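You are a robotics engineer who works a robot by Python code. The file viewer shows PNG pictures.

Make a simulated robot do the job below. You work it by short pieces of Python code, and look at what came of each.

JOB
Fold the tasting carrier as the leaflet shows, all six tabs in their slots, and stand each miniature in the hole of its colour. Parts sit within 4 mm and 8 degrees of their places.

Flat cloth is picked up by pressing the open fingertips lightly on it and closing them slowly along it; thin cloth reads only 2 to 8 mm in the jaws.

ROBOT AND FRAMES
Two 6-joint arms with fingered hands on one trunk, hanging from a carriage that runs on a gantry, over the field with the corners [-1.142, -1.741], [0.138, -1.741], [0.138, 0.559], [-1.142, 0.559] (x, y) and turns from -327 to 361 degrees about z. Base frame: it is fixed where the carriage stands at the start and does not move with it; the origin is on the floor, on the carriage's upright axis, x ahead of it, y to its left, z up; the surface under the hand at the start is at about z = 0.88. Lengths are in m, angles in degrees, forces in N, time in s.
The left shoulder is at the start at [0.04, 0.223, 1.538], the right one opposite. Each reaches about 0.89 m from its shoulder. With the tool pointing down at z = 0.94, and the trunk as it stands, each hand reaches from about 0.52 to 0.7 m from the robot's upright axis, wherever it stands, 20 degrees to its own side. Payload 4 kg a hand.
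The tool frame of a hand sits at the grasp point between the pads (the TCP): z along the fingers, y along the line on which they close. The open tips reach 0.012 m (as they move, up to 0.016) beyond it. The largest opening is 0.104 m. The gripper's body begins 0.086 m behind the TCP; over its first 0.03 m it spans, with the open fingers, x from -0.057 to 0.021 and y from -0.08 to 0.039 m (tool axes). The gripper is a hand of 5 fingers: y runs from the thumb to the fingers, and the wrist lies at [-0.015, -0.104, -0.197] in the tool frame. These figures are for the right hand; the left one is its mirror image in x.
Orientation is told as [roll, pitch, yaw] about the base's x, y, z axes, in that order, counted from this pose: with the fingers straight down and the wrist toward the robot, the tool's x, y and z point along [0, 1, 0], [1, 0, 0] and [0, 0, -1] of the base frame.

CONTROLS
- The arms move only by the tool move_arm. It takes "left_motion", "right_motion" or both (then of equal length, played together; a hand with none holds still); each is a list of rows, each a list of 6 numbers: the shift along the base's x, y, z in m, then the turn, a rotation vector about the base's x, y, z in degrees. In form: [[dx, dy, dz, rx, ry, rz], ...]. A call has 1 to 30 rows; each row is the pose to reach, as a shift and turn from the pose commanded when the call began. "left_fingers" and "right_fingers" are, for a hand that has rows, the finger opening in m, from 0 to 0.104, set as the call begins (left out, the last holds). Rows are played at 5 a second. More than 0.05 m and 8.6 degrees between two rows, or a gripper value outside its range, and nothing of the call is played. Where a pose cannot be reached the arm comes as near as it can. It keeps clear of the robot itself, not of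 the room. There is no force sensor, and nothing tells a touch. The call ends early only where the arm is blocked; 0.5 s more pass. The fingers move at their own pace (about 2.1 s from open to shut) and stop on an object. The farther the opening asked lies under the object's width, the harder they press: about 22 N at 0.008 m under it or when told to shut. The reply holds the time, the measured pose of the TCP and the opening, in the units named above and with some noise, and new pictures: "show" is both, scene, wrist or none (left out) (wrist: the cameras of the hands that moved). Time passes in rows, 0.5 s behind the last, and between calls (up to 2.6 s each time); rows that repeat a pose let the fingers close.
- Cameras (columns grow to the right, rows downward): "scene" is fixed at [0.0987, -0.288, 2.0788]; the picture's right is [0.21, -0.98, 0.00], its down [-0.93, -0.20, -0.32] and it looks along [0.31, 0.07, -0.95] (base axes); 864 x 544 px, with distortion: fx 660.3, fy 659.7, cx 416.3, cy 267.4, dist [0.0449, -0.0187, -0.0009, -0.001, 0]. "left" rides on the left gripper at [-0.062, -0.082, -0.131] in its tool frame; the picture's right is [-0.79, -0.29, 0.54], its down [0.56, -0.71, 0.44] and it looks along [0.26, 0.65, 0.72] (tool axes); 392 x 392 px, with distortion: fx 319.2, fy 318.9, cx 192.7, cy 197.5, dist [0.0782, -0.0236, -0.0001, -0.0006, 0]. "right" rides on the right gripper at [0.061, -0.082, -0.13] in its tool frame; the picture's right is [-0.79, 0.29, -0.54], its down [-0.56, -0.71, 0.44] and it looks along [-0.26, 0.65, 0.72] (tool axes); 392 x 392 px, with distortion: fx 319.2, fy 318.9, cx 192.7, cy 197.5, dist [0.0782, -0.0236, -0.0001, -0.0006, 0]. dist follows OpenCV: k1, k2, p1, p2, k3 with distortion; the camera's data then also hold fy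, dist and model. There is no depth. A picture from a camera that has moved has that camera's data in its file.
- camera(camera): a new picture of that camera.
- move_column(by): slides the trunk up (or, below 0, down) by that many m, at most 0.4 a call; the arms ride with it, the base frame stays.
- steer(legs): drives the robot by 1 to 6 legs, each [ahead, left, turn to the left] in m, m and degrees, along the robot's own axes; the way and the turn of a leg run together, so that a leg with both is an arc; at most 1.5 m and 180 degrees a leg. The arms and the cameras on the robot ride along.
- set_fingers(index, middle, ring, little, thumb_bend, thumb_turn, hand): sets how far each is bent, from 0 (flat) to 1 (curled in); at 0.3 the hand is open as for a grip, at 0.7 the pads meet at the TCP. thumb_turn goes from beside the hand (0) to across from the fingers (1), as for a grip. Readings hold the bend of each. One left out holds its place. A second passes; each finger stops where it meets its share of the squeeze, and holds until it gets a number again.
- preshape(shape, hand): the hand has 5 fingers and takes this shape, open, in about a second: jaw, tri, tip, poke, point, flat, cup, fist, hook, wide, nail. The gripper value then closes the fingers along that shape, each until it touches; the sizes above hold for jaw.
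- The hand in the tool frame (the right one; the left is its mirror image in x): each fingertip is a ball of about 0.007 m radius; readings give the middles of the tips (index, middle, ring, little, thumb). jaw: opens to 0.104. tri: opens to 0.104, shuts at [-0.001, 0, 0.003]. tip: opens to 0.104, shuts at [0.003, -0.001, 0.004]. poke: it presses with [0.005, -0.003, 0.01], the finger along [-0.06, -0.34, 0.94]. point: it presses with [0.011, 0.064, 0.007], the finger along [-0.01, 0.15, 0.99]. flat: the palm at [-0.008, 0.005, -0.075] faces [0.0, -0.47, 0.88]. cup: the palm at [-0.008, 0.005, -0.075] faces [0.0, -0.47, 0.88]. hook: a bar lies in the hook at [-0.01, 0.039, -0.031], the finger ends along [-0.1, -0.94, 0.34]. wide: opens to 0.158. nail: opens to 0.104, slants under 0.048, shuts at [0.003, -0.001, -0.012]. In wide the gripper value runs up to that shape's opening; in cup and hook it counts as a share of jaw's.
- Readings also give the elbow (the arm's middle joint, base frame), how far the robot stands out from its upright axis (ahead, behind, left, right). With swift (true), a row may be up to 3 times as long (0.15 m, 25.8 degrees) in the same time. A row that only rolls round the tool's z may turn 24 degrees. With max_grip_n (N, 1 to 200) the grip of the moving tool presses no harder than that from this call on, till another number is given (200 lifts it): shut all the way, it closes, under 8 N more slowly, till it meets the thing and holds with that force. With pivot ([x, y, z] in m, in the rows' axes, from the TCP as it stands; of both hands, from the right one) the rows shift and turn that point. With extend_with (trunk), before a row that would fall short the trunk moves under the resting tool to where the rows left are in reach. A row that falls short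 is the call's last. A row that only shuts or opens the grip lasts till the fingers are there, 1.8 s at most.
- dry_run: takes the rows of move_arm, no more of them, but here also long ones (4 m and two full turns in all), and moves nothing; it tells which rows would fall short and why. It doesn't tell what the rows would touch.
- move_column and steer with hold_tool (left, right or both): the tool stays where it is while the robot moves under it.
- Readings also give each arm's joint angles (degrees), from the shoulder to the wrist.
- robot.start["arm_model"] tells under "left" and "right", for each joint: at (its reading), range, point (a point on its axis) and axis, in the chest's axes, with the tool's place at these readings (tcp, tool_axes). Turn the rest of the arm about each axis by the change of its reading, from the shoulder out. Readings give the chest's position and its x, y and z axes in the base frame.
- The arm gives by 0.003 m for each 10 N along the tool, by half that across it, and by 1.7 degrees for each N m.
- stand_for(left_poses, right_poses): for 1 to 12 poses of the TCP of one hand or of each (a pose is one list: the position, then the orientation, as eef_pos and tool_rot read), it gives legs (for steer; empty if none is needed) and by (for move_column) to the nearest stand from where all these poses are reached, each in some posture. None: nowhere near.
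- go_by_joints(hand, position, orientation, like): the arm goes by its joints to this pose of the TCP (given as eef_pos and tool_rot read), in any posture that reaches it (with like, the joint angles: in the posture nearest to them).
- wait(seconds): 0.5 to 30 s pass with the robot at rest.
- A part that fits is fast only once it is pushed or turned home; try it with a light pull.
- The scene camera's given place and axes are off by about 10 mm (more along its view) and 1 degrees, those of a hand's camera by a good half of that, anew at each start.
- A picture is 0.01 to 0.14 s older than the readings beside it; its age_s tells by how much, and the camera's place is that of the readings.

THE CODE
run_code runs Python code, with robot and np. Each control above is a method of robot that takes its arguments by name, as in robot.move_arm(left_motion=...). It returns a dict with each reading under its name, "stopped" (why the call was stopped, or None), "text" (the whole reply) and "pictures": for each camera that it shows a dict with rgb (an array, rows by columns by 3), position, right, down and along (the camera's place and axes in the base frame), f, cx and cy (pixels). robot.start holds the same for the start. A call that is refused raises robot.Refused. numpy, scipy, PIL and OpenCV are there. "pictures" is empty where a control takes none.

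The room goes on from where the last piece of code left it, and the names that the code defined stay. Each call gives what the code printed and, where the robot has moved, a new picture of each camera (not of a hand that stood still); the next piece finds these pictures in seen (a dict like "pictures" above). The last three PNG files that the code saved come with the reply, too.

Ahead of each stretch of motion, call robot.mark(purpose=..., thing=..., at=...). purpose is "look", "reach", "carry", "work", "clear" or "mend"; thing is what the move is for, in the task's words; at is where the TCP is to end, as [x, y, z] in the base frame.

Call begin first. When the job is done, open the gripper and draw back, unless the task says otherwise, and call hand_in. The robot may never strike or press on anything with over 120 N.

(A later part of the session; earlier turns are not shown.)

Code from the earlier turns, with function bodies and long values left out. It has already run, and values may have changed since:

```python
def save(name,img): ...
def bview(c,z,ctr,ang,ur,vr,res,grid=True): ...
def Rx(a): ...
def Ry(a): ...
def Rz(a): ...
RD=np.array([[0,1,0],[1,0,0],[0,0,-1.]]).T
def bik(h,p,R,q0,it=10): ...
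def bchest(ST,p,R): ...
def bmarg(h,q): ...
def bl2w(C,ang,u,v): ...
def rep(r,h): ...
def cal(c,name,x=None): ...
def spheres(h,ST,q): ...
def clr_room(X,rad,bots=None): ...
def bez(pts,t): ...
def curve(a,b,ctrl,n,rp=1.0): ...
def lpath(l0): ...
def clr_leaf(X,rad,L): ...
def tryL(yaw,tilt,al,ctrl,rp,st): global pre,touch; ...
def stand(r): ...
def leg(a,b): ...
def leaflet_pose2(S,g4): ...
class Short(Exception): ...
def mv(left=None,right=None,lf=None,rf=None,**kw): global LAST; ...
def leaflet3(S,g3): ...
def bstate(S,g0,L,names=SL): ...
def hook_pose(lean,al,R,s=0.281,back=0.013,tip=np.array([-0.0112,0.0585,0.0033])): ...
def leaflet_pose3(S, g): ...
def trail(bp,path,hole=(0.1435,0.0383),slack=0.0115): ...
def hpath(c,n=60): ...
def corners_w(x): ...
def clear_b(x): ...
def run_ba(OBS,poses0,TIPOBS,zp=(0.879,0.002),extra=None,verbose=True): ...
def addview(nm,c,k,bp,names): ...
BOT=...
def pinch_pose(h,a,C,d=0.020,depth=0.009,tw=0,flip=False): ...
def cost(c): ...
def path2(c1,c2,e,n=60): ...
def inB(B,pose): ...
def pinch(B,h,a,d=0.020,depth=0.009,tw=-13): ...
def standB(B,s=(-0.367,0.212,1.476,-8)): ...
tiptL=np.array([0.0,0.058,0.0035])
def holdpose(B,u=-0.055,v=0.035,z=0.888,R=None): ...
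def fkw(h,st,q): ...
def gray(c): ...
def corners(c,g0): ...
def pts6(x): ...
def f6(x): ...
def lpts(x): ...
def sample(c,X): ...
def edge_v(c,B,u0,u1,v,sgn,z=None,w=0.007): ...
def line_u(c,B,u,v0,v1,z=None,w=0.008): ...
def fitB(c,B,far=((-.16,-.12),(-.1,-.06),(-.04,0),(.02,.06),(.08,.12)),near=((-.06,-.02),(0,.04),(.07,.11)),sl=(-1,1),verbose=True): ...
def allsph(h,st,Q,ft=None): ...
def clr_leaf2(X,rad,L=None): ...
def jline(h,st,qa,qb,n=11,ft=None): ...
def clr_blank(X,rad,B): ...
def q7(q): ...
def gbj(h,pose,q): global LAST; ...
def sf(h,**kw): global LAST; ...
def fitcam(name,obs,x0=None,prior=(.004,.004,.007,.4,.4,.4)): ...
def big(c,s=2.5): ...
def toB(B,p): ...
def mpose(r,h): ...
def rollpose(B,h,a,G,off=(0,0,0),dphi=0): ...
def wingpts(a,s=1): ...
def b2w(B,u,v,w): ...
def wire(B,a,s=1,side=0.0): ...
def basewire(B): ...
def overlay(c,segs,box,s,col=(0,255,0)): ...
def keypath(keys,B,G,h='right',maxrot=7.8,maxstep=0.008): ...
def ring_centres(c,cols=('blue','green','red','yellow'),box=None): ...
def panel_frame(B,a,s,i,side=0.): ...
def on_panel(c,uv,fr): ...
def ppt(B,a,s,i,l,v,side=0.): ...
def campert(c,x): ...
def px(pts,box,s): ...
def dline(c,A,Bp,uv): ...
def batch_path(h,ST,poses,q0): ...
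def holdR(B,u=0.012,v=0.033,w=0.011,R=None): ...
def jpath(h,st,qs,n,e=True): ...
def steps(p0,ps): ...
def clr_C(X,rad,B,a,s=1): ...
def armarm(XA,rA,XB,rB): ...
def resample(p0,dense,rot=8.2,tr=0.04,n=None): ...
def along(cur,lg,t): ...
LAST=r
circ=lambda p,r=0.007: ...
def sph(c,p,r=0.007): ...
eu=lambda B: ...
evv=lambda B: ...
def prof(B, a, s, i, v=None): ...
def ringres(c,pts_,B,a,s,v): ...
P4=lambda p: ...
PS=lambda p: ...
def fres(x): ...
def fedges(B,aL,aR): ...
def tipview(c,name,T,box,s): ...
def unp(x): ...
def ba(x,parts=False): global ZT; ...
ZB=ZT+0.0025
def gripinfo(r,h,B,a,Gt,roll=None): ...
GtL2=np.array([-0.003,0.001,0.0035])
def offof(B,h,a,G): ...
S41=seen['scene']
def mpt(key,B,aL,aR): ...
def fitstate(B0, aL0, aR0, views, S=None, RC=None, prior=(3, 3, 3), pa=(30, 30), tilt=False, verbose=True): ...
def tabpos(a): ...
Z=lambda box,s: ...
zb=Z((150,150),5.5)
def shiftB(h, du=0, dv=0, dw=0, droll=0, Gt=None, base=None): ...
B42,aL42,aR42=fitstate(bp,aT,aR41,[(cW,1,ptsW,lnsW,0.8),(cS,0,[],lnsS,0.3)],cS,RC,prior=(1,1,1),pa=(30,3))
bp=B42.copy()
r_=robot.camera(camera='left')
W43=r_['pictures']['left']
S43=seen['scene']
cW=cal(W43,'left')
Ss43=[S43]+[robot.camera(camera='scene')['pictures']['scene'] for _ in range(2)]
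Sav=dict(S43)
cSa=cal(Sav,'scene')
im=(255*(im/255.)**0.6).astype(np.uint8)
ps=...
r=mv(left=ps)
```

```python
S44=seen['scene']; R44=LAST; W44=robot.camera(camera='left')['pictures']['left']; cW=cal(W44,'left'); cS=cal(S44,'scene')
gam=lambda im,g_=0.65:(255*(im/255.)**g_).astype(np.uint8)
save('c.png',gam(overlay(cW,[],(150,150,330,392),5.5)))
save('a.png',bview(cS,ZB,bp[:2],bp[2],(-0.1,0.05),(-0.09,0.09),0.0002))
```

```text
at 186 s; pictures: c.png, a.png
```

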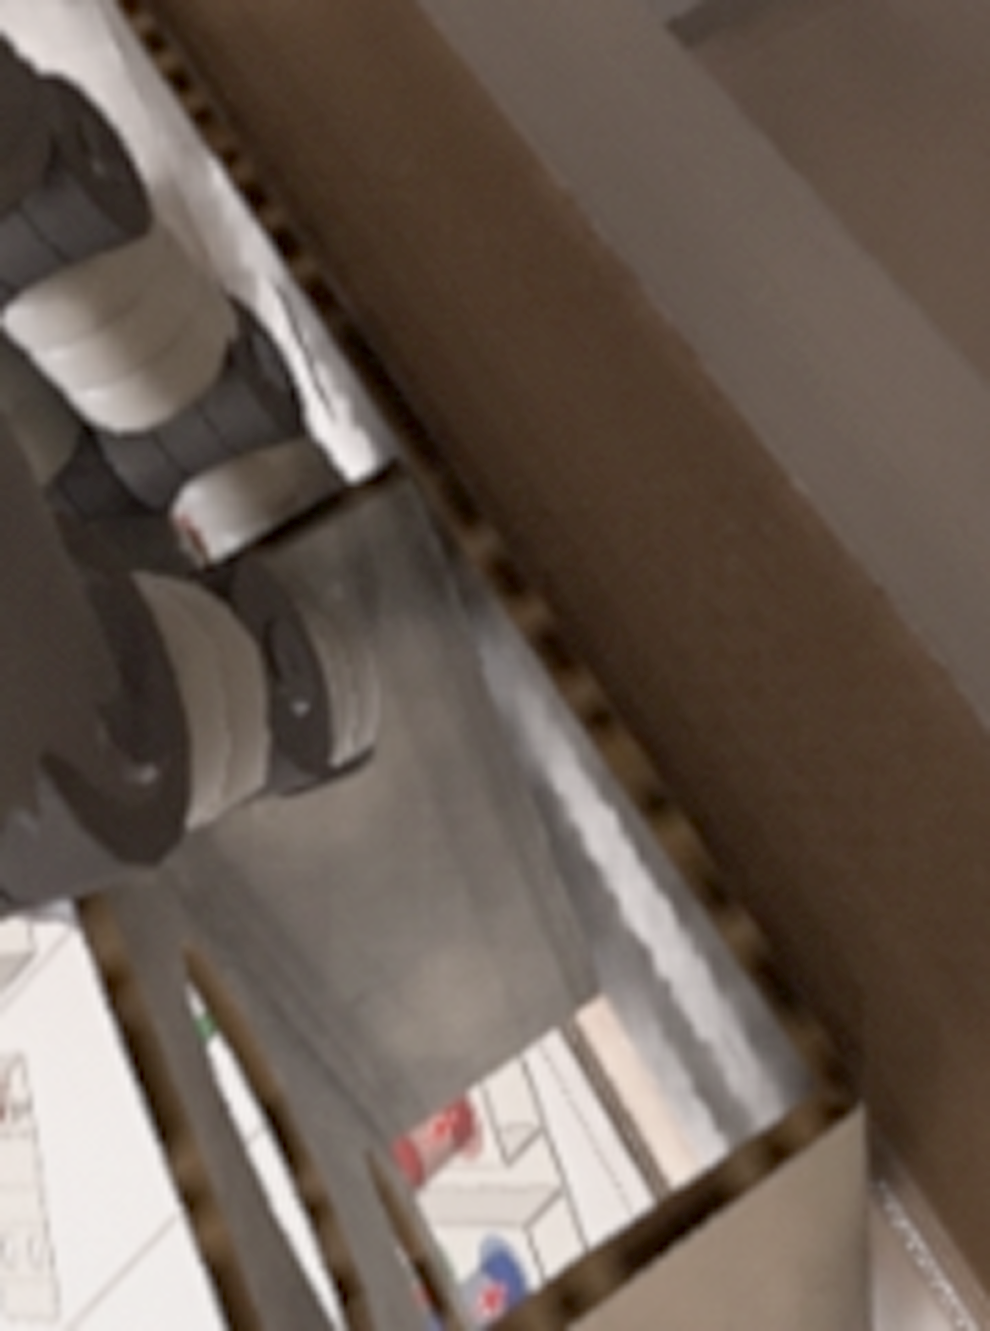

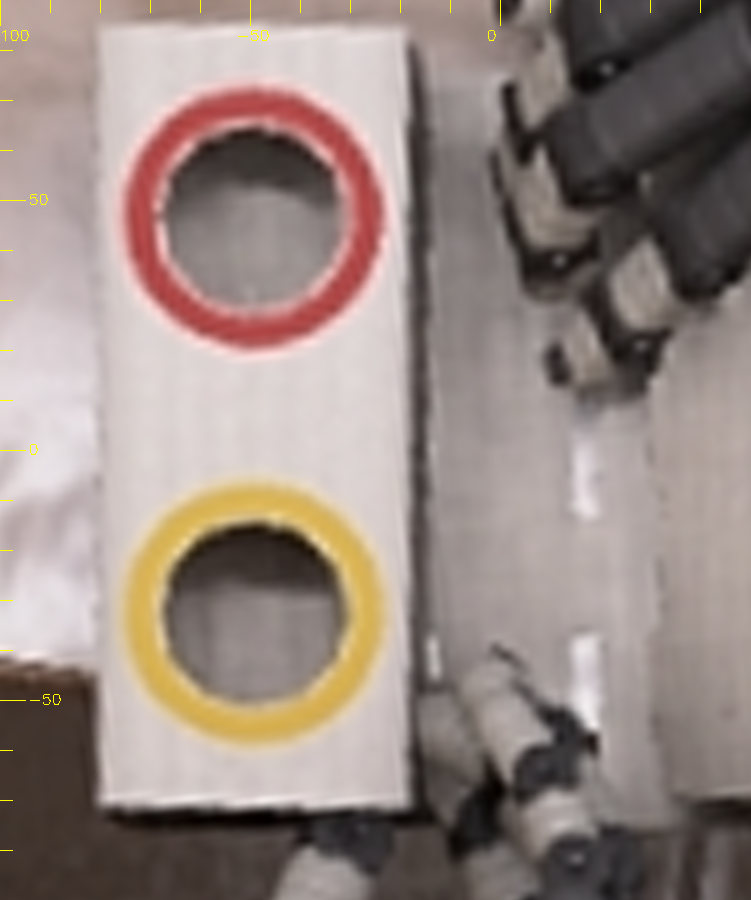

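```python
seat=shiftB('left',du=0.0012,dw=0.0)
ps=[seat,shiftB('left',du=0.0012,dw=0.0025),shiftB('left',du=0.0012,dw=0.0046)]
r=mv(left=ps,show='wrist'); rep(r,'left'); rep(r,'right'); print(r['left_fingertips'])
W45=r['pictures']['left']; save('c.png',gam(overlay(W45,[],(150,150,330,392),5.5)))
```

```text
t 187.2 left [0.2279, -0.2573, 0.902] [70.8, 7.0, -84.3] err [ 0.3  0.3  1.7 -0.   0.2  0.3] open 0.0 q [-27.8, 9.5, 0.0, 81.2, -74.5, 49.2, -25.7] tipz [0.894 0.91  0.925 0.948 0.901]
t 187.2 right [0.3436, -0.329, 0.8789] [14.4, -16.8, 110.5] err [2.7 2.1 6.9 1.9 0.1 0.3] open 0.1495 q [24.0, -8.2, 0.0, 35.0, -131.9, 78.1, 77.8] tipz [0.896 0.89  0.889 0.899 0.959]
[[-0.0063, 0.0064, 0.0045], [0.0103, 0.0039, 0.0041], [0.0277, 0.0114, 0.0032], [0.0466, 0.0114, -0.0118], [-0.0007, -0.0062, 0.0028]]
at 187 s; pictures: scene, c.png
```

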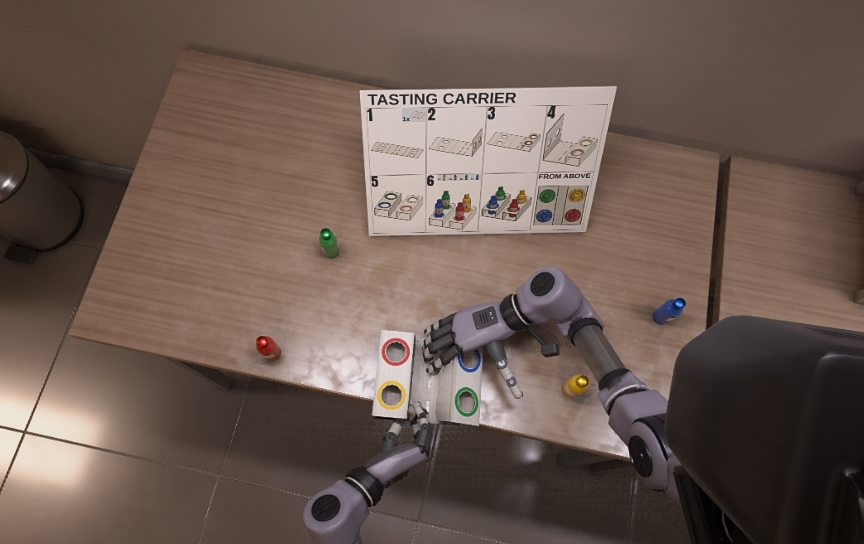

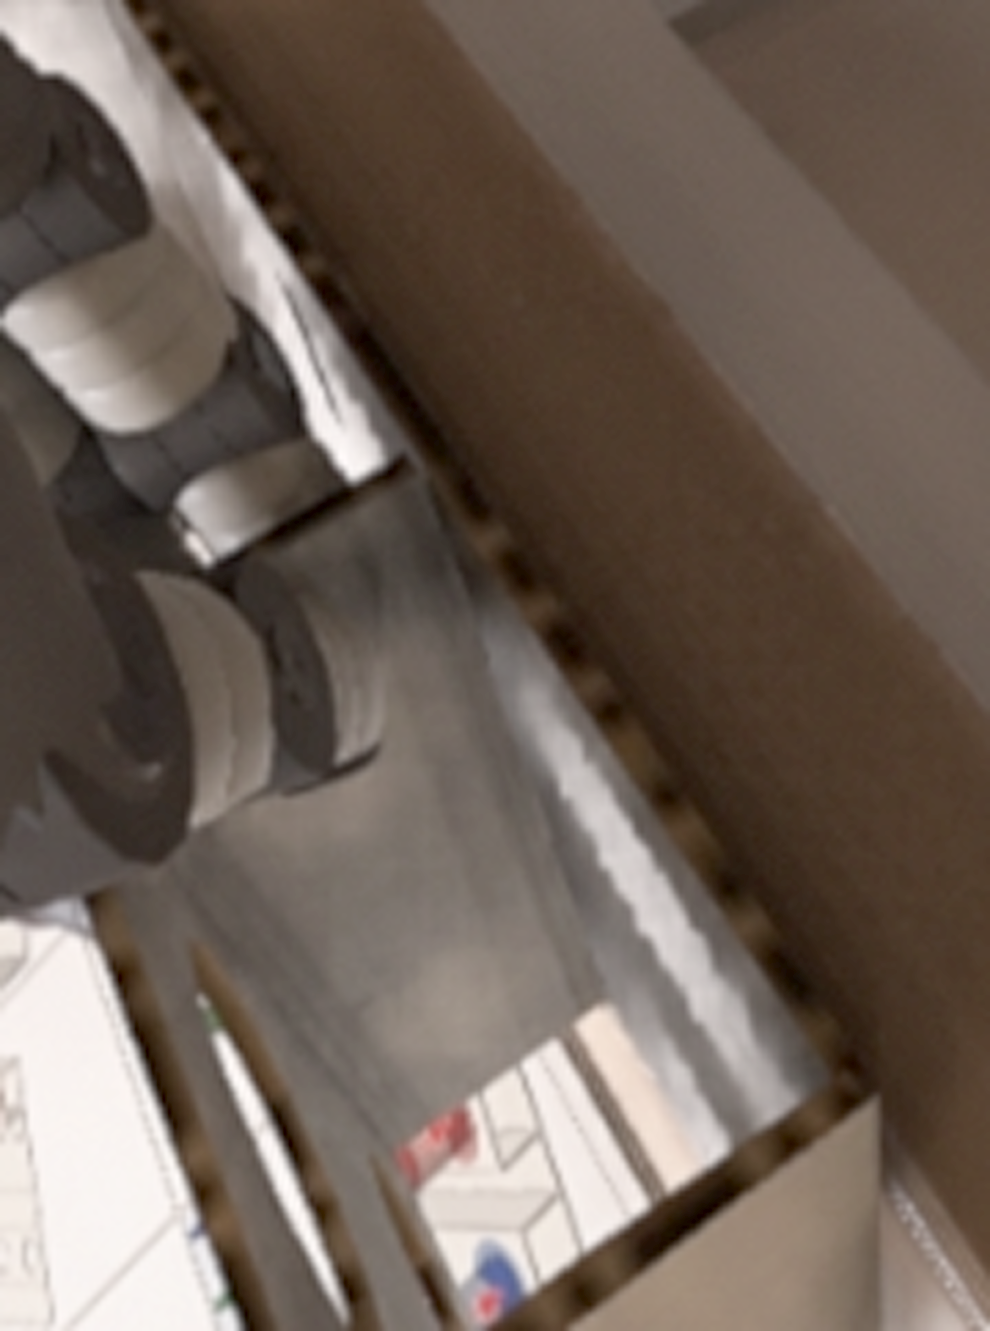

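```python
r=mv(left=[shiftB('left',dw=0.0013),shiftB('left',dw=0.0026)],show='wrist'); rep(r,'left'); rep(r,'right'); print(r['left_fingertips'])
W46=r['pictures']['left']; save('c.png',gam(overlay(W46,[],(150,150,330,392),5.5)))
```

```text
t 188.2 left [0.2299, -0.2569, 0.9051] [70.9, 6.8, -84.4] err [ 2.3  0.7  2.2 -0.2  0.1  0.1] open 0.0 q [-28.1, 9.6, 0.0, 82.0, -74.7, 49.1, -25.1] tipz [0.897 0.913 0.929 0.951 0.904]
t 188.2 right [0.3439, -0.3292, 0.8789] [14.4, -16.8, 110.5] err [3.  1.9 6.9 1.9 0.1 0.3] open 0.1501 q [23.9, -8.2, 0.0, 35.0, -131.9, 78.1, 77.8] tipz [0.897 0.89  0.889 0.899 0.959]
[[-0.0063, 0.0064, 0.0045], [0.0103, 0.0039, 0.0041], [0.0277, 0.0114, 0.0032], [0.0466, 0.0114, -0.0118], [-0.0007, -0.0062, 0.0028]]
at 188 s; pictures: scene, left, c.png
```

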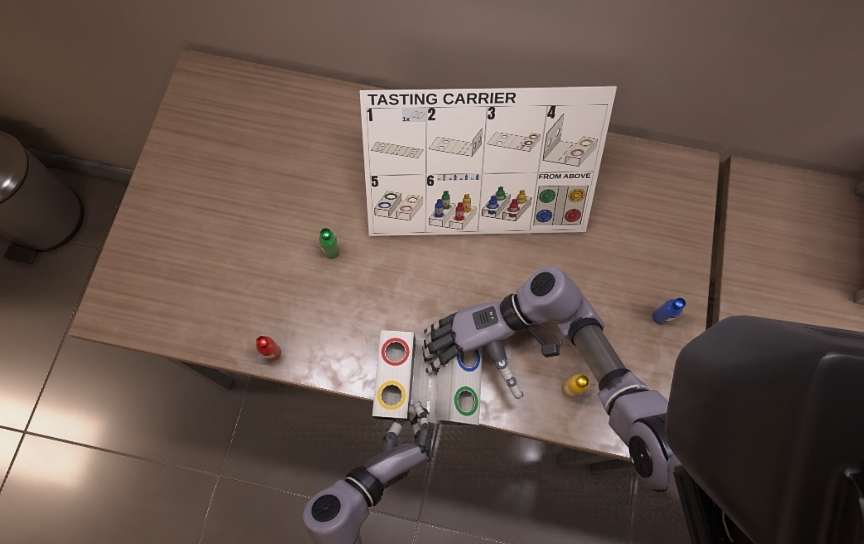

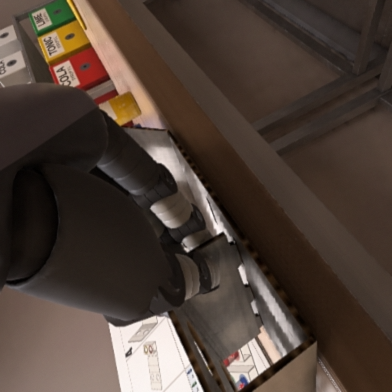

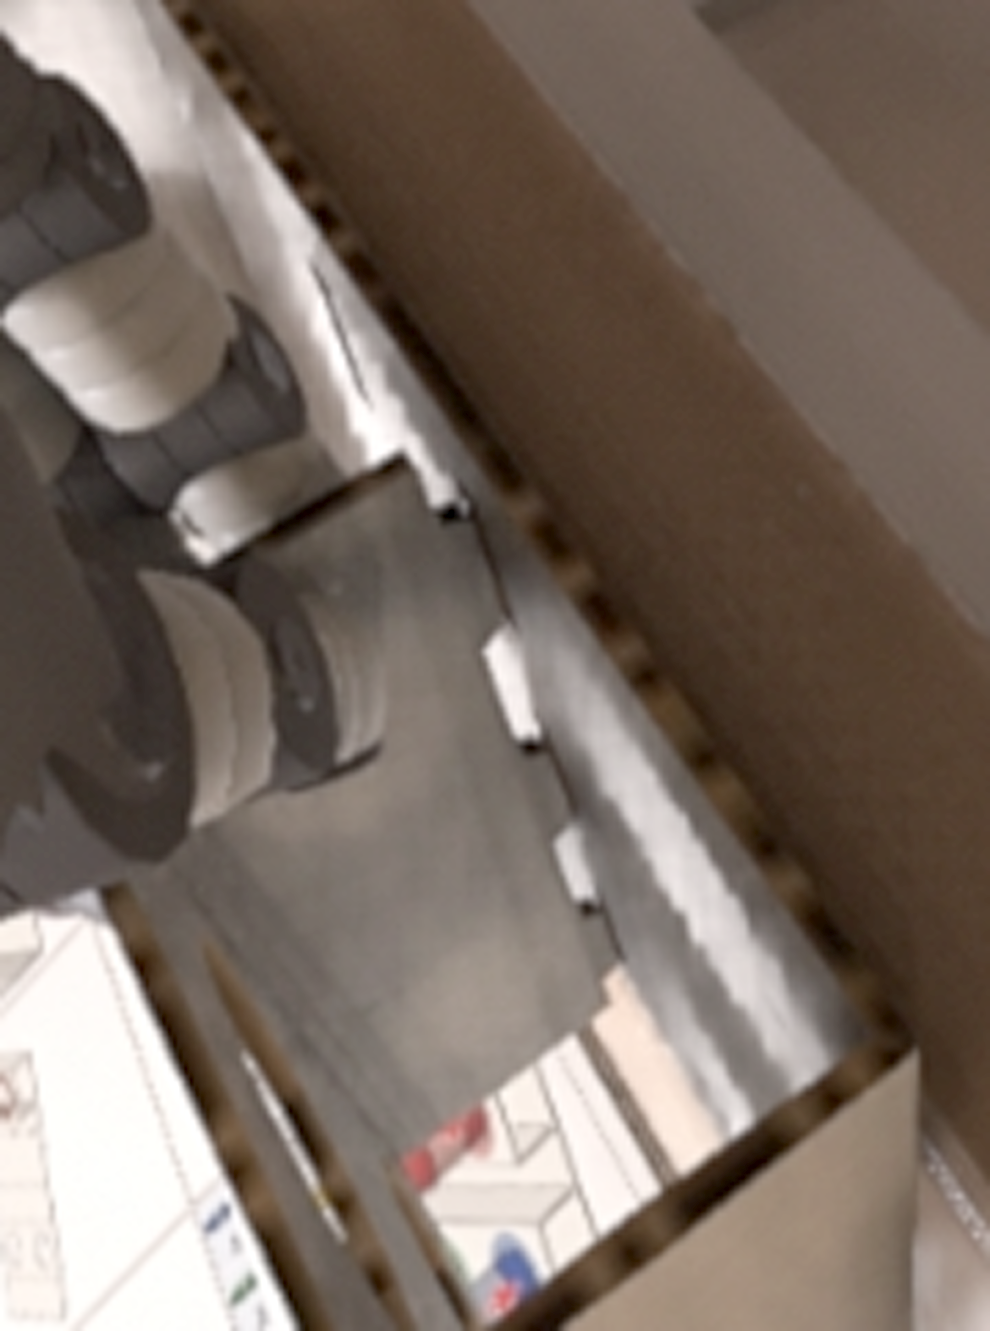

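```python
S46=seen['scene']; R46=LAST; cS=cal(S46,'scene'); cW=cal(W46,'left')
ptsW=[(('f',-1,0),zb(905,1038)),(('f',-1,3),zb(403,458)),(('s',1,-1),zb(343,332)),(('t',-1,-1),zb(452,512)),(('t',-1,0),zb(529,745)),(('t',-1,1),zb(587,906))]
lnsW=[(('f',-1,0),('f',-1,1),zb((790,1120),(680,1195),(520,1315))),(('f',-1,1),('f',-1,2),zb((118,900),(150,960))),(('f',-1,2),('f',-1,3),zb((260,545),(330,503))),(('f',-1,0),('f',1,0),zb((260,130),(520,505),(700,765),(820,930)))]
RC=ring_centres(cS,box=(360,325,495,430))
B46,aL46,aR46=fitstate(bp,np.array([86,92,88.]),aR42,[(cW,1,ptsW,lnsW,0.8)],cS,RC,prior=(1.5,1.5,1.5),pa=(30,0.7))
print('tab u,w',tabpos(aL46)); l_,lag_=gripinfo(R46,'left',B46,aL46,GtL2)
save('a.png',np.hstack([bview(cS,ZB,B46[:2],B46[2],(-0.05,0.035),(-0.09,0.09),0.00016),bview(cal(S44,'scene'),ZB,B46[:2],B46[2],(-0.05,0.035),(-0.09,0.09),0.00016)]))
save('c.png',gam(overlay(cW,[],(195,190,285,335),9)))
```

```text
B [  0.296  -0.265 -81.789] aL [85.  92.3 86.2] aR [ 37.9 112.5  82.7] cam [-1.9  1.6 -0.2  0.  -0.1 -0. ]
res [-2.5  0.1  1.8 -0.3  0.9  1.7 -1.3 -0.7  0.3 -0.6  0.5 -0.3 -0.8  0.4  0.2  1.3  2.4 -0.7 -0.6 -0.7 -0.7 -0.7  0.3]
tab u,w [15.413  2.225]
grip l,v,n(mm) [ 24.4 -61.6   0.9] roll 276.8 lag 13.4
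at 188 s; pictures: a.png, c.png
```

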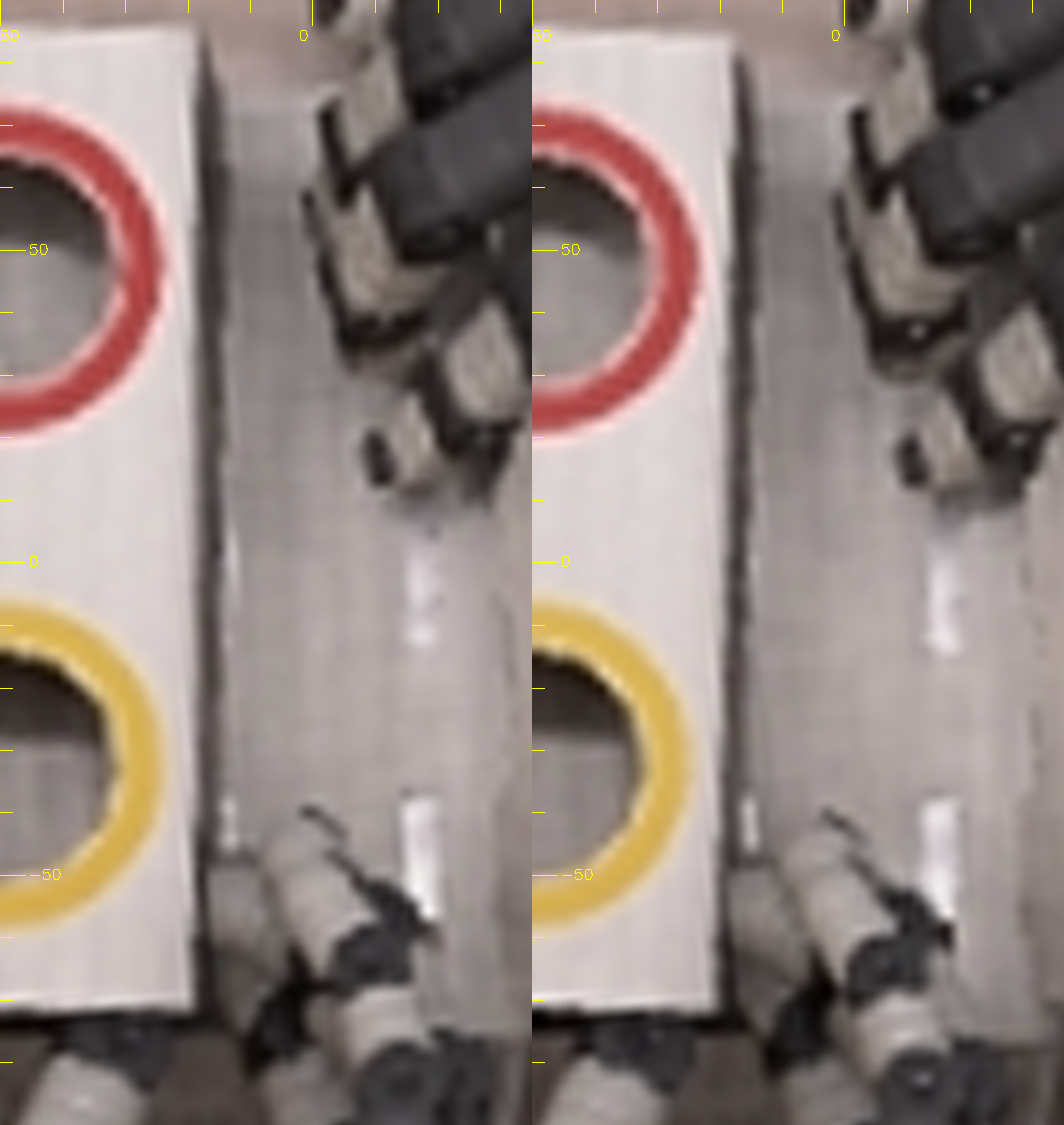

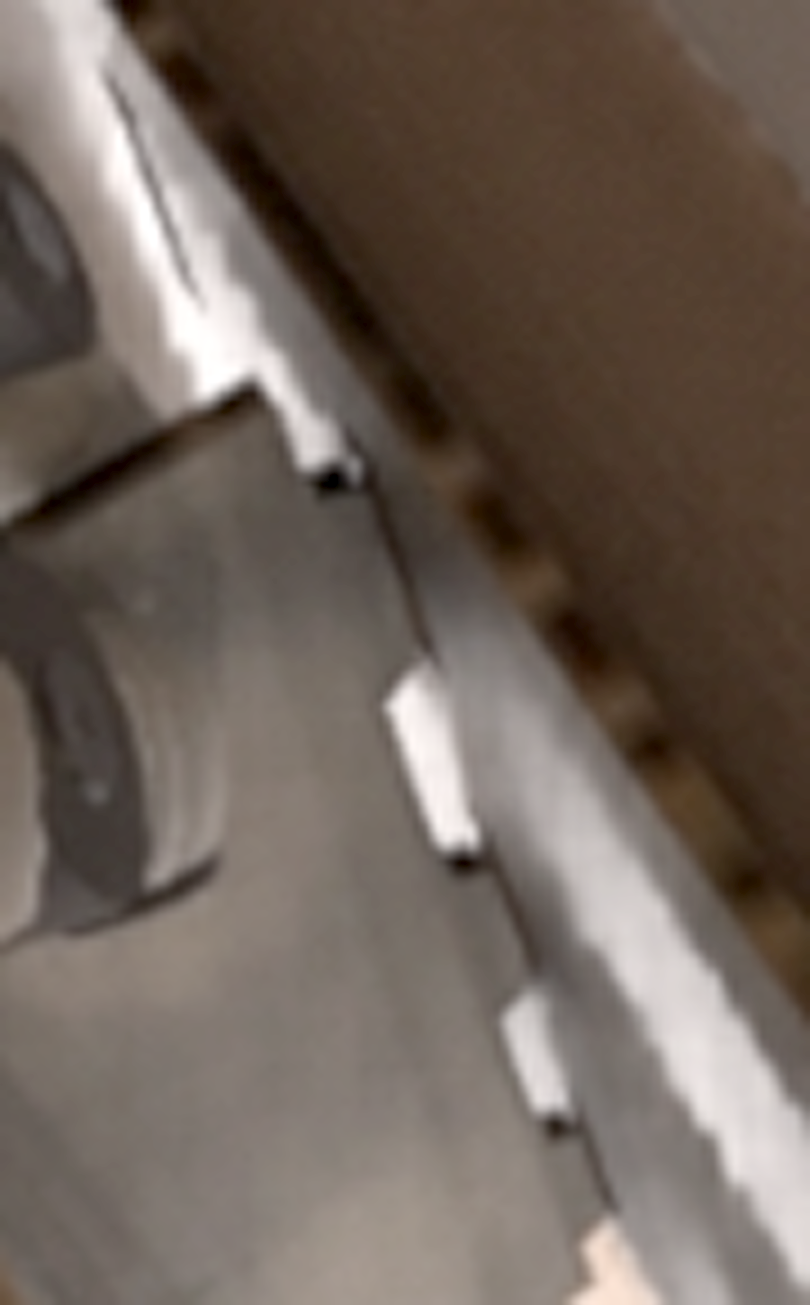

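```python
bp=B46.copy()
ps=[shiftB('left',du=du,dw=dw) for du,dw in ((0.0002,-0.0025),(0.0004,-0.005),(0.0006,-0.007),(0.0006,-0.008))]
r=mv(left=ps,show='wrist'); rep(r,'left'); rep(r,'right'); print(r['left_fingertips'])
W47=r['pictures']['left']; save('c.png',gam(overlay(W47,[],(150,150,330,392),4)))
```

```text
t 189.7 left [0.2277, -0.2567, 0.9016] [71.2, 6.9, -84.4] err [-0.   1.5  6.7 -0.1 -0.2  0.1] open 0.0 q [-27.6, 9.3, 0.0, 80.5, -73.8, 49.7, -26.8] tipz [0.893 0.909 0.925 0.948 0.902]
t 189.7 right [0.3439, -0.328, 0.8795] [14.2, -16.7, 110.5] err [ 3.   3.1  7.5  1.9 -0.1  0.3] open 0.149 q [23.8, -8.2, 0.0, 35.3, -132.0, 78.1, 77.9] tipz [0.896 0.891 0.889 0.899 0.96 ]
[[-0.0063, 0.0064, 0.0045], [0.0103, 0.0039, 0.0041], [0.0277, 0.0114, 0.0032], [0.0466, 0.0114, -0.0118], [0.0002, -0.0065, 0.0025]]
at 190 s; pictures: scene, left, c.png
```

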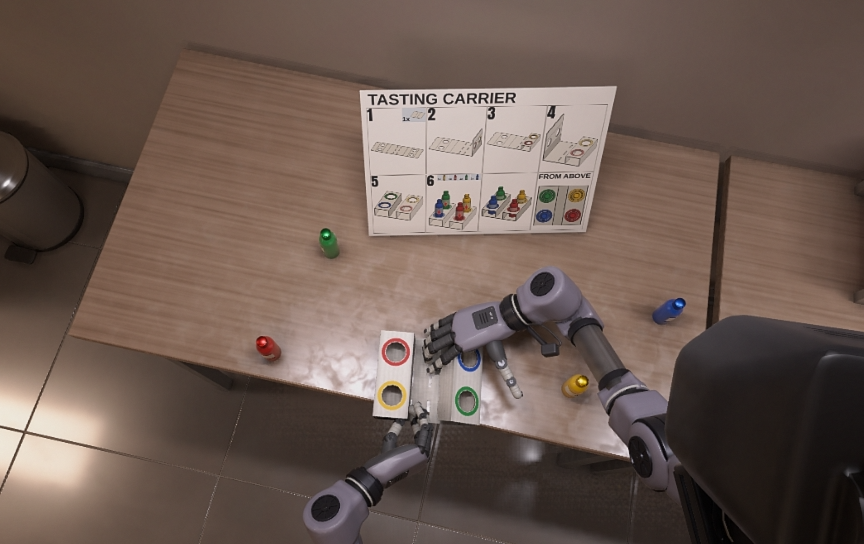

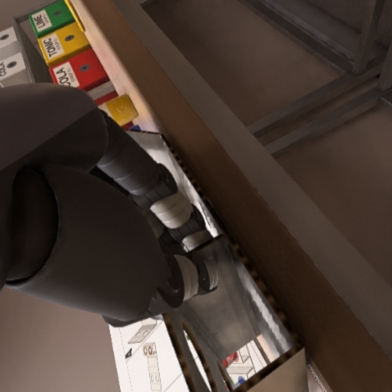

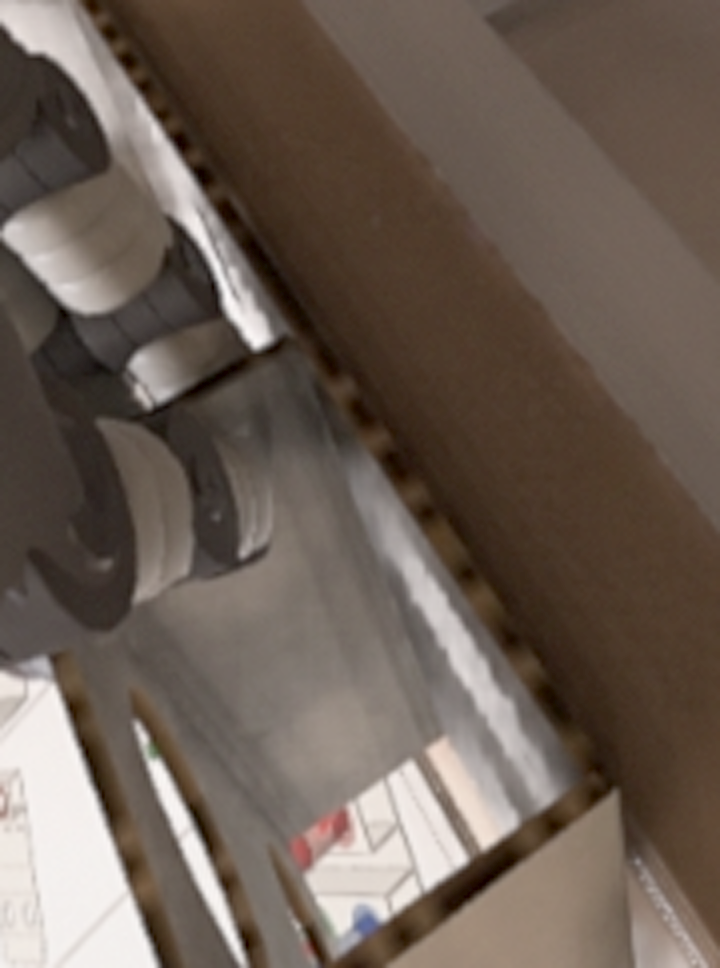

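```python
tg=shiftB('left',dw=0.004)
robot.mark(purpose='clear',thing='red and yellow wing of the carrier',at=[float(x) for x in tg[0]])
r=mv(left=[shiftB('left',dw=0.002),tg,tg,tg,tg,tg],lf=0.016); rep(r,'left'); print(r['left_fingertips'])
```

```text
t 191.4 left [0.2273, -0.2565, 0.9009] [70.8, 7.1, -84.7] err [-0.4  1.7  2.   0.1  0.2 -0.1] open 0.0181 q [-27.8, 9.5, 0.0, 81.0, -74.3, 49.3, -26.1] tipz [0.892 0.907 0.924 0.946 0.902]
[[-0.0061, 0.015, 0.0039], [0.0103, 0.0163, 0.0045], [0.0271, 0.016, 0.0005], [0.0467, 0.0166, -0.0117], [0.0007, -0.0161, 0.0033]]
at 191 s; pictures: scene, left
```

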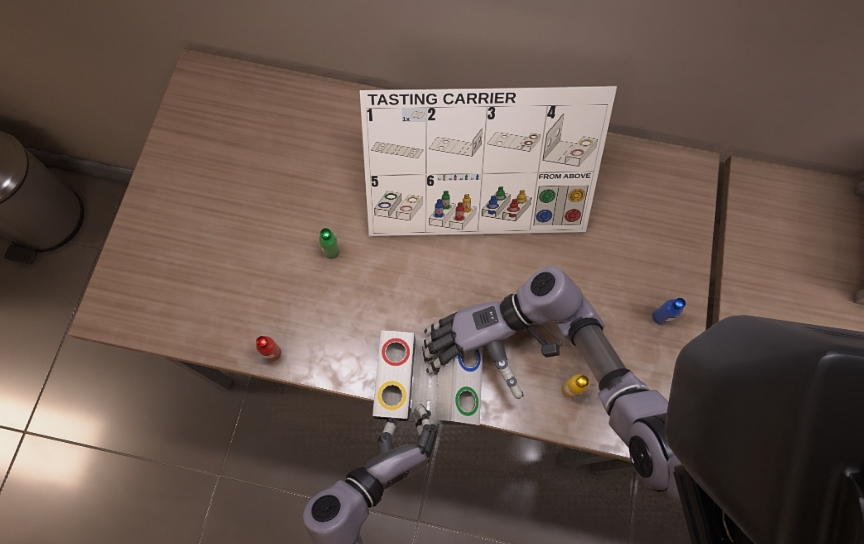

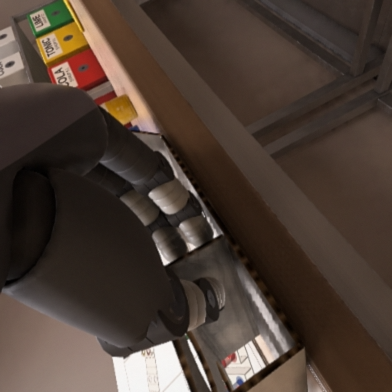

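```python
S48=seen['scene']; W48=seen['left']; R48=LAST; cS=cal(S48,'scene'); cW=cal(W48,'left')
sq=np.array([90,90,90.])
save('c.png',gam(overlay(cW,fedges(bp,sq,aR46),(120,110,330,392),4.5)))
save('a.png',overlay(cS,wire(bp,sq,-1,-0.00125)[1:2]+wire(bp,sq,-1,-0.00125)[6:]+basewire(bp),(355,315,495,440),8))
```

```text
at 191 s; pictures: c.png, a.png
```

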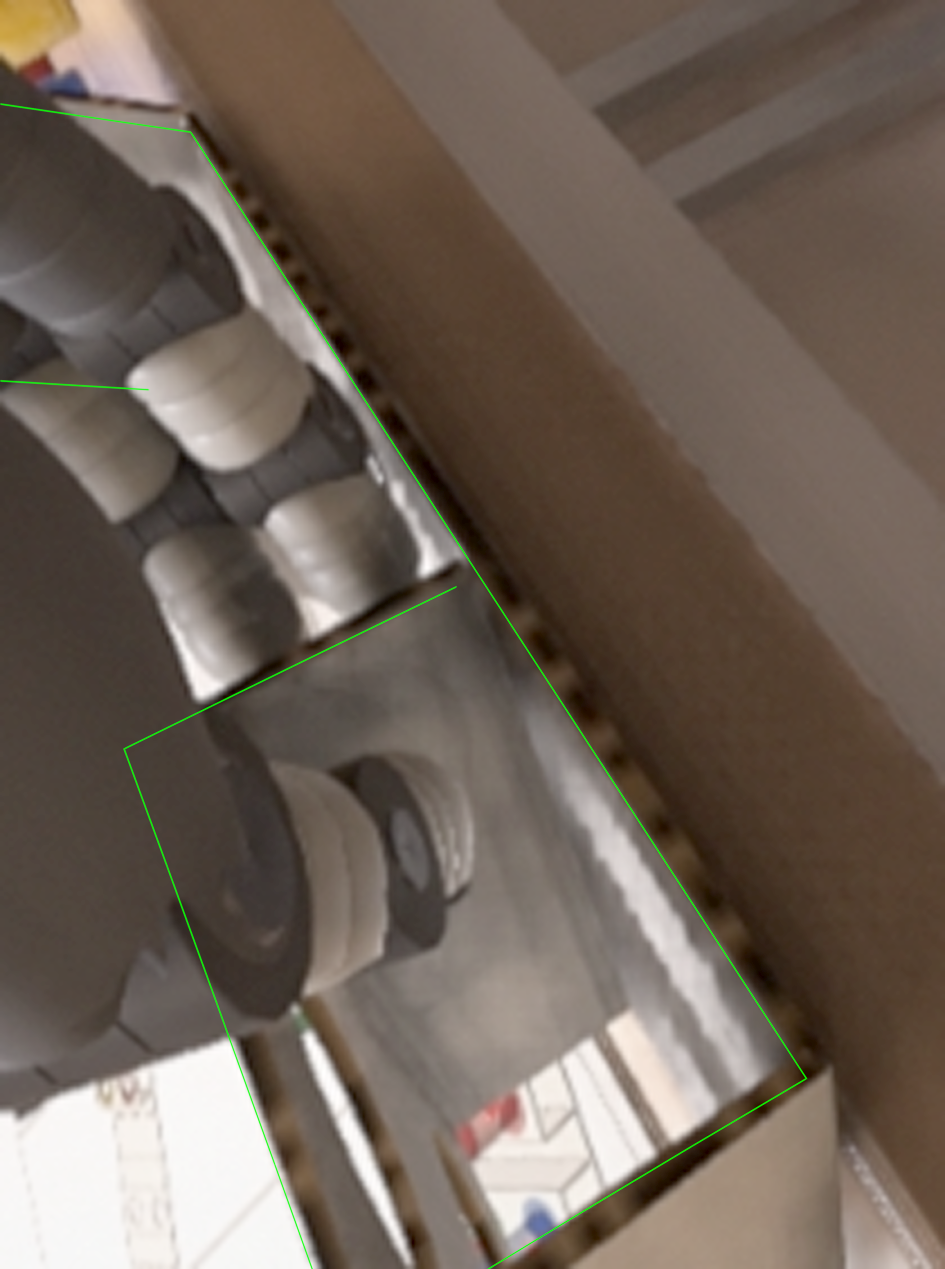

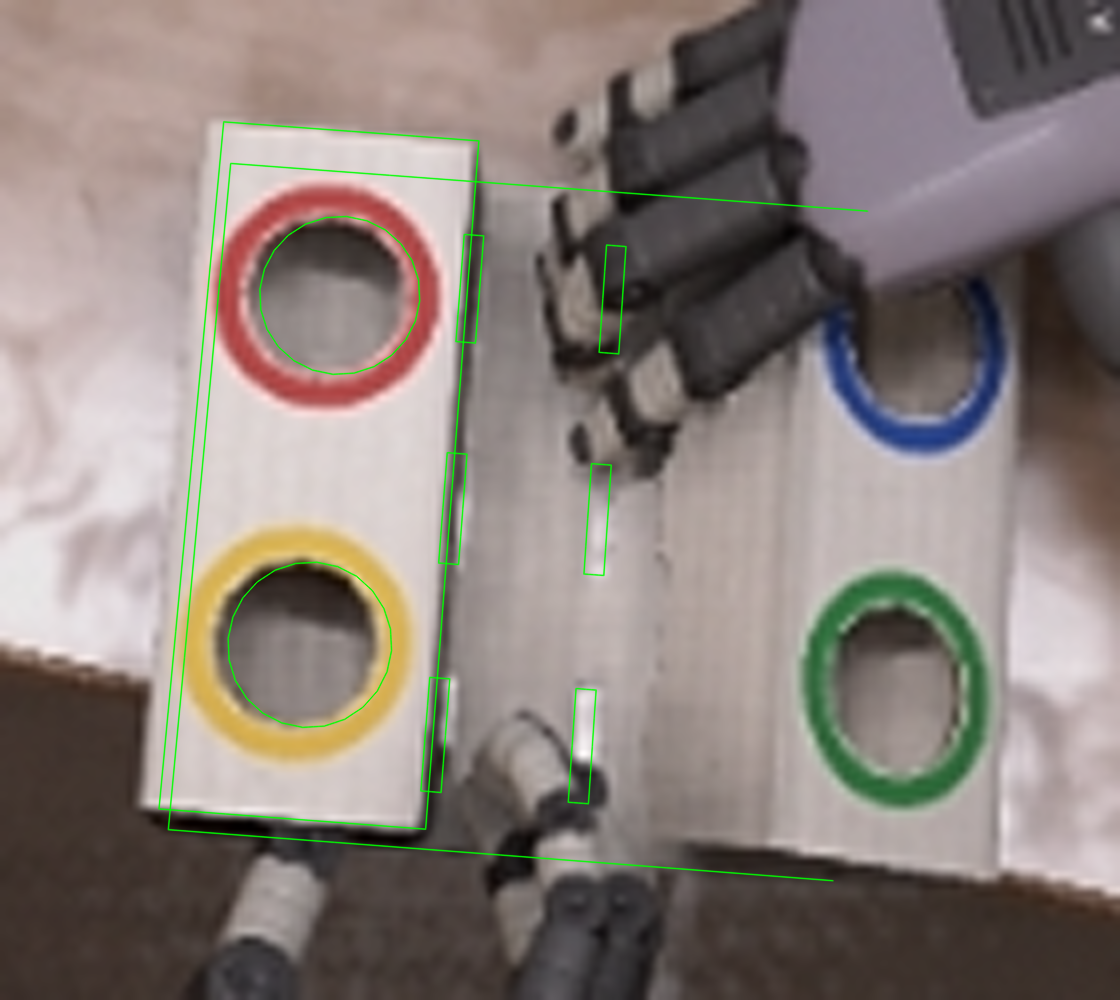

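```python
aLs=np.array([87.,93,87.5]); aC=np.array([48.,86,70])
GR2=dict(d=0.017,v=-0.063,Gt=np.array([0.0,-0.002,0.003]),dl=12.,tw=-17)
KR=[(48,86,66),(55,100,108),(80,93,86),(90,90,92)]
AR=[np.array(KR[0],float)]+keypath(KR,bp,GR2,'right',maxrot=20,maxstep=0.02)
STs=np.array([(x,y,1.465,hd) for x in (-0.22,-0.18,-0.14,-0.10,-0.06) for y in np.arange(-0.36,-0.03,0.04) for hd in (-24,-16,-8,0,8)])
okr,mr_,sr_,QR=batch_path('right',STs,[rollpose(bp,'right',a,GR2) for a in AR],[-18,8,56,-39,80,-16.])
sR=np.where(okr,np.minimum(mr_,sr_*250),-9)
def best_of(h,ST,poses,seeds,bots=None,pen=None):
    best=np.full(len(ST),-9.); bi=np.zeros(len(ST),int); bq=np.zeros((len(ST),6))
    for k,(p,R) in enumerate(poses):
        for sd in seeds:
            q,ok,Jw,_=bik(h,*bchest(ST,p,R),np.tile(sd,(len(ST),1)).astype(float),14); s_=np.linalg.svd(Jw,compute_uv=False)[:,-1]
            sc_=np.minimum(np.minimum(bmarg(h,q),(q[:,1]+12.5)*2),s_*250)
            if bots is not None: X,rad=spheres(h,ST,q); sc_=np.minimum(sc_,clr_room(X[:,:-1],rad[:-1],bots)*500)
            sc_=np.where(ok,sc_-(pen[k] if pen is not None else 0),-9); u=sc_>best; best[u]=sc_[u]; bi[u]=k; bq[u]=q[u]
    return best,bi,bq
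oriH=[(yw,pit,rl) for yw in (-105,-90,-75,-60,-45) for pit in (-10,-20) for rl in (-15,-5)]
PH=[(b2w(bp,-0.04,0.0,0.049)-(Rz(o[0])@Ry(o[1])@Rx(o[2])@RD)@tiptL,Rz(o[0])@Ry(o[1])@Rx(o[2])@RD) for o in oriH]
sF,iF,qF=best_of('left',STs,PH,[[15,-5,60,-135,85,90]],BOT); sN,iN,qN=best_of('left',STs,PH,[[20,-5,60,45,-70,-75]],BOT)
tot=np.minimum(sR,np.maximum(sF,sN))
for i in np.argsort(-tot)[:14]: print(STs[i].round(2),sR[i].round(1),'flip',sF[i].round(1),oriH[iF[i]],'nat',sN[i].round(1),oriH[iN[i]],qN[i].round(0))
```

```text
[ -0.06  -0.12   1.46 -16.  ] 19.0 flip 20.3 (-105, -10, -5) nat 13.6 (-90, -20, -15) [ -2.  -5.  95.  53. -90. -70.]
[-0.06 -0.16  1.46 -8.  ] 17.9 flip 18.2 (-105, -10, -5) nat 10.6 (-90, -20, -15) [  1.  -7.  91.  52. -96. -75.]
[ -0.06  -0.12   1.46 -24.  ] 17.7 flip 25.0 (-105, -10, -15) nat 18.1 (-90, -20, -5) [-14.   0. 107.  55. -76. -71.]
[-0.1  -0.16  1.46 -8.  ] 17.6 flip 18.9 (-105, -10, -5) nat 13.3 (-90, -20, -15) [  8.  -6.  83.  53. -95. -75.]
[ -0.1   -0.12   1.46 -16.  ] 17.3 flip 21.6 (-105, -10, -5) nat 15.8 (-90, -20, -15) [  4.  -3.  88.  55. -89. -70.]
[-0.14 -0.16  1.46 -8.  ] 17.2 flip 19.5 (-105, -10, -5) nat 14.6 (-90, -20, -15) [ 16.  -4.  73.  54. -93. -77.]
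[-0.14 -0.12  1.46 -8.  ] 16.7 flip 16.3 (-90, -10, -15) nat 6.9 (-90, -20, -15) [ 17.  -9.  70.  50. -91. -77.]
[ -0.06  -0.08   1.46 -16.  ] 17.6 flip 16.1 (-90, -10, -15) nat 3.5 (-105, -20, -15) [ 10. -11.  79.  48. -99. -79.]
[ -0.06  -0.08   1.46 -24.  ] 16.0 flip 22.6 (-105, -10, -15) nat 16.0 (-105, -20, -15) [  5.  -3.  88.  56. -95. -74.]
[-0.1  -0.12  1.46 -8.  ] 18.6 flip 15.8 (-105, -20, -15) nat 3.2 (-90, -20, -15) [ 10. -11.  80.  48. -94. -76.]
[ -0.1   -0.08   1.46 -16.  ] 15.6 flip 17.7 (-90, -10, -15) nat 8.3 (-105, -20, -15) [ 17.  -8.  70.  50. -97. -81.]
[ -0.06  -0.16   1.46 -16.  ] 15.6 flip 22.2 (-105, -10, -5) nat 18.1 (-90, -20, -5) [-10.  -1. 104.  56. -83. -75.]
[-0.18 -0.2   1.46  0.  ] 15.4 flip 17.7 (-60, -20, -5) nat 12.1 (-90, -20, -15) [ 32.  -6.  48.  52. -93. -87.]
[-0.18 -0.16  1.46 -8.  ] 15.3 flip 18.7 (-105, -10, -5) nat 15.7 (-90, -20, -15) [ 24.  -3.  61.  55. -91. -80.]
at 191 s; pictures: none, as the robot has not moved
```

```python
BFin=np.array([0.345,-0.265,-84.])
HOLE=dict(red=(-1,1),yellow=(-1,-1),blue=(1,1),green=(1,-1))
holexy=lambda B,k:bl2w(B,B[2],HOLE[k][0]*0.0455,HOLE[k][1]*0.0384)
STs=np.array([(x,y,z,hd) for x in (-0.24,-0.19,-0.14,-0.09) for y in np.arange(-0.44,-0.07,0.06) for z in (1.465,) for hd in (-24,-16,-8,0,8,16)])
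okr,mr_,sr_,QR=batch_path('right',STs,[rollpose(bp,'right',a,GR2) for a in AR],[-18,8,56,-39,80,-16.]); sR=np.where(okr,np.minimum(mr_,sr_*250),-9)
sF,iF,qF=best_of('left',STs,PH[::2],[[15,-5,60,-135,85,90]],BOT)
SC={}
for k,h in (('red','left'),('green','left'),('blue','right'),('yellow','right')):
    sg=1 if h=='right' else -1; yws=[sg*y for y in (-30,0,30,60,90)]
    for nm,xy in (('g',BOT[k]),('p',holexy(BFin,k))):
        SC[k,nm]=best_of(h,STs,[(np.r_[xy,0.965],Rz(y)@RD) for y in yws],[[15,5,65,25,-65,-40]])+(yws,)
allb=np.min([SC[k][0] for k in SC],0); lb=np.min([SC[k,n][0] for k in ('red','green') for n in 'gp'],0); rb=np.min([SC[k,n][0] for k in ('blue','yellow') for n in 'gp'],0)
print('all'); 
for i in np.argsort(-np.minimum(allb,np.minimum(sR,sF)))[:6]: print(STs[i].round(2),sR[i].round(1),sF[i].round(1),{k[0][0]+k[1]:(round(float(v[0][i])),v[3][v[1][i]]) for k,v in SC.items()})
print('bottles only')
for i in np.argsort(-allb)[:4]: print(STs[i].round(2),sR[i].round(1),sF[i].round(1),{k[0][0]+k[1]:(round(float(v[0][i])),v[3][v[1][i]]) for k,v in SC.items()})
print('wing+left')
for i in np.argsort(-np.minimum(lb,np.minimum(sR,sF)))[:5]: print(STs[i].round(2),sR[i].round(1),sF[i].round(1),{k[0][0]+k[1]:(round(float(v[0][i])),v[3][v[1][i]]) for k,v in SC.items()})
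```

```text
all
[ -0.24  -0.44   1.46 -24.  ] -9.0 21.1 {'rg': (11, -90), 'rp': (30, 30), 'gg': (18, 30), 'gp': (28, -90), 'bg': (-9, -30), 'bp': (-9, -30), 'yg': (-9, -30), 'yp': (-9, -30)}
[ -0.24  -0.44   1.46 -16.  ] -9.0 21.8 {'rg': (23, 30), 'rp': (30, 0), 'gg': (13, 30), 'gp': (29, -60), 'bg': (-9, -30), 'bp': (-9, -30), 'yg': (-9, -30), 'yp': (-9, -30)}
[-0.24 -0.44  1.46 -8.  ] -9.0 22.5 {'rg': (29, 30), 'rp': (30, -30), 'gg': (-9, 30), 'gp': (21, -60), 'bg': (-9, -30), 'bp': (-9, -30), 'yg': (-4, 90), 'yp': (-9, -30)}
[-0.24 -0.44  1.46  0.  ] -9.0 22.2 {'rg': (30, 30), 'rp': (20, -30), 'gg': (-9, 30), 'gp': (14, -90), 'bg': (-9, -30), 'bp': (-9, -30), 'yg': (10, 90), 'yp': (-9, -30)}
[-0.24 -0.44  1.46  8.  ] -9.0 20.4 {'rg': (29, 0), 'rp': (10, -30), 'gg': (-9, 30), 'gp': (0, -90), 'bg': (8, 0), 'bp': (-9, -30), 'yg': (20, 90), 'yp': (-9, -30)}
[-0.24 -0.44  1.46 16.  ] -9.0 16.5 {'rg': (25, 0), 'rp': (-4, -30), 'gg': (-9, 30), 'gp': (-9, 30), 'bg': (19, 0), 'bp': (-7, 60), 'yg': (27, 60), 'yp': (-9, -30)}
bottles only
[ -0.24  -0.44   1.46 -24.  ] -9.0 21.1 {'rg': (11, -90), 'rp': (30, 30), 'gg': (18, 30), 'gp': (28, -90), 'bg': (-9, -30), 'bp': (-9, -30), 'yg': (-9, -30), 'yp': (-9, -30)}
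[ -0.24  -0.44   1.46 -16.  ] -9.0 21.8 {'rg': (23, 30), 'rp': (30, 0), 'gg': (13, 30), 'gp': (29, -60), 'bg': (-9, -30), 'bp': (-9, -30), 'yg': (-9, -30), 'yp': (-9, -30)}
[-0.24 -0.44  1.46 -8.  ] -9.0 22.5 {'rg': (29, 30), 'rp': (30, -30), 'gg': (-9, 30), 'gp': (21, -60), 'bg': (-9, -30), 'bp': (-9, -30), 'yg': (-4, 90), 'yp': (-9, -30)}
[-0.24 -0.44  1.46  0.  ] -9.0 22.2 {'rg': (30, 30), 'rp': (20, -30), 'gg': (-9, 30), 'gp': (14, -90), 'bg': (-9, -30), 'bp': (-9, -30), 'yg': (10, 90), 'yp': (-9, -30)}
wing+left
[ -0.19  -0.2    1.46 -24.  ] -5.8 20.3 {'rg': (27, 30), 'rp': (25, -90), 'gg': (30, 0), 'gp': (3, -90), 'bg': (-9, -30), 'bp': (-9, -30), 'yg': (6, 60), 'yp': (-9, -30)}
[ -0.14  -0.2    1.46 -24.  ] -3.4 23.1 {'rg': (22, 30), 'rp': (23, -90), 'gg': (30, 0), 'gp': (-8, -90), 'bg': (-9, -30), 'bp': (-9, -30), 'yg': (12, 60), 'yp': (-9, -30)}
[-0.24 -0.26  1.46 -8.  ] -3.8 22.8 {'rg': (29, 0), 'rp': (14, -90), 'gg': (13, 0), 'gp': (-8, -90), 'bg': (-9, -30), 'bp': (-9, -30), 'yg': (18, 60), 'yp': (-9, -30)}
[ -0.24  -0.44   1.46 -24.  ] -9.0 21.1 {'rg': (11, -90), 'rp': (30, 30), 'gg': (18, 30), 'gp': (28, -90), 'bg': (-9, -30), 'bp': (-9, -30), 'yg': (-9, -30), 'yp': (-9, -30)}
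[-0.24 -0.44  1.46  8.  ] -9.0 20.4 {'rg': (29, 0), 'rp': (10, -30), 'gg': (-9, 30), 'gp': (0, -90), 'bg': (8, 0), 'bp': (-9, -30), 'yg': (20, 90), 'yp': (-9, -30)}
at 191 s; pictures: none, as the robot has not moved
```

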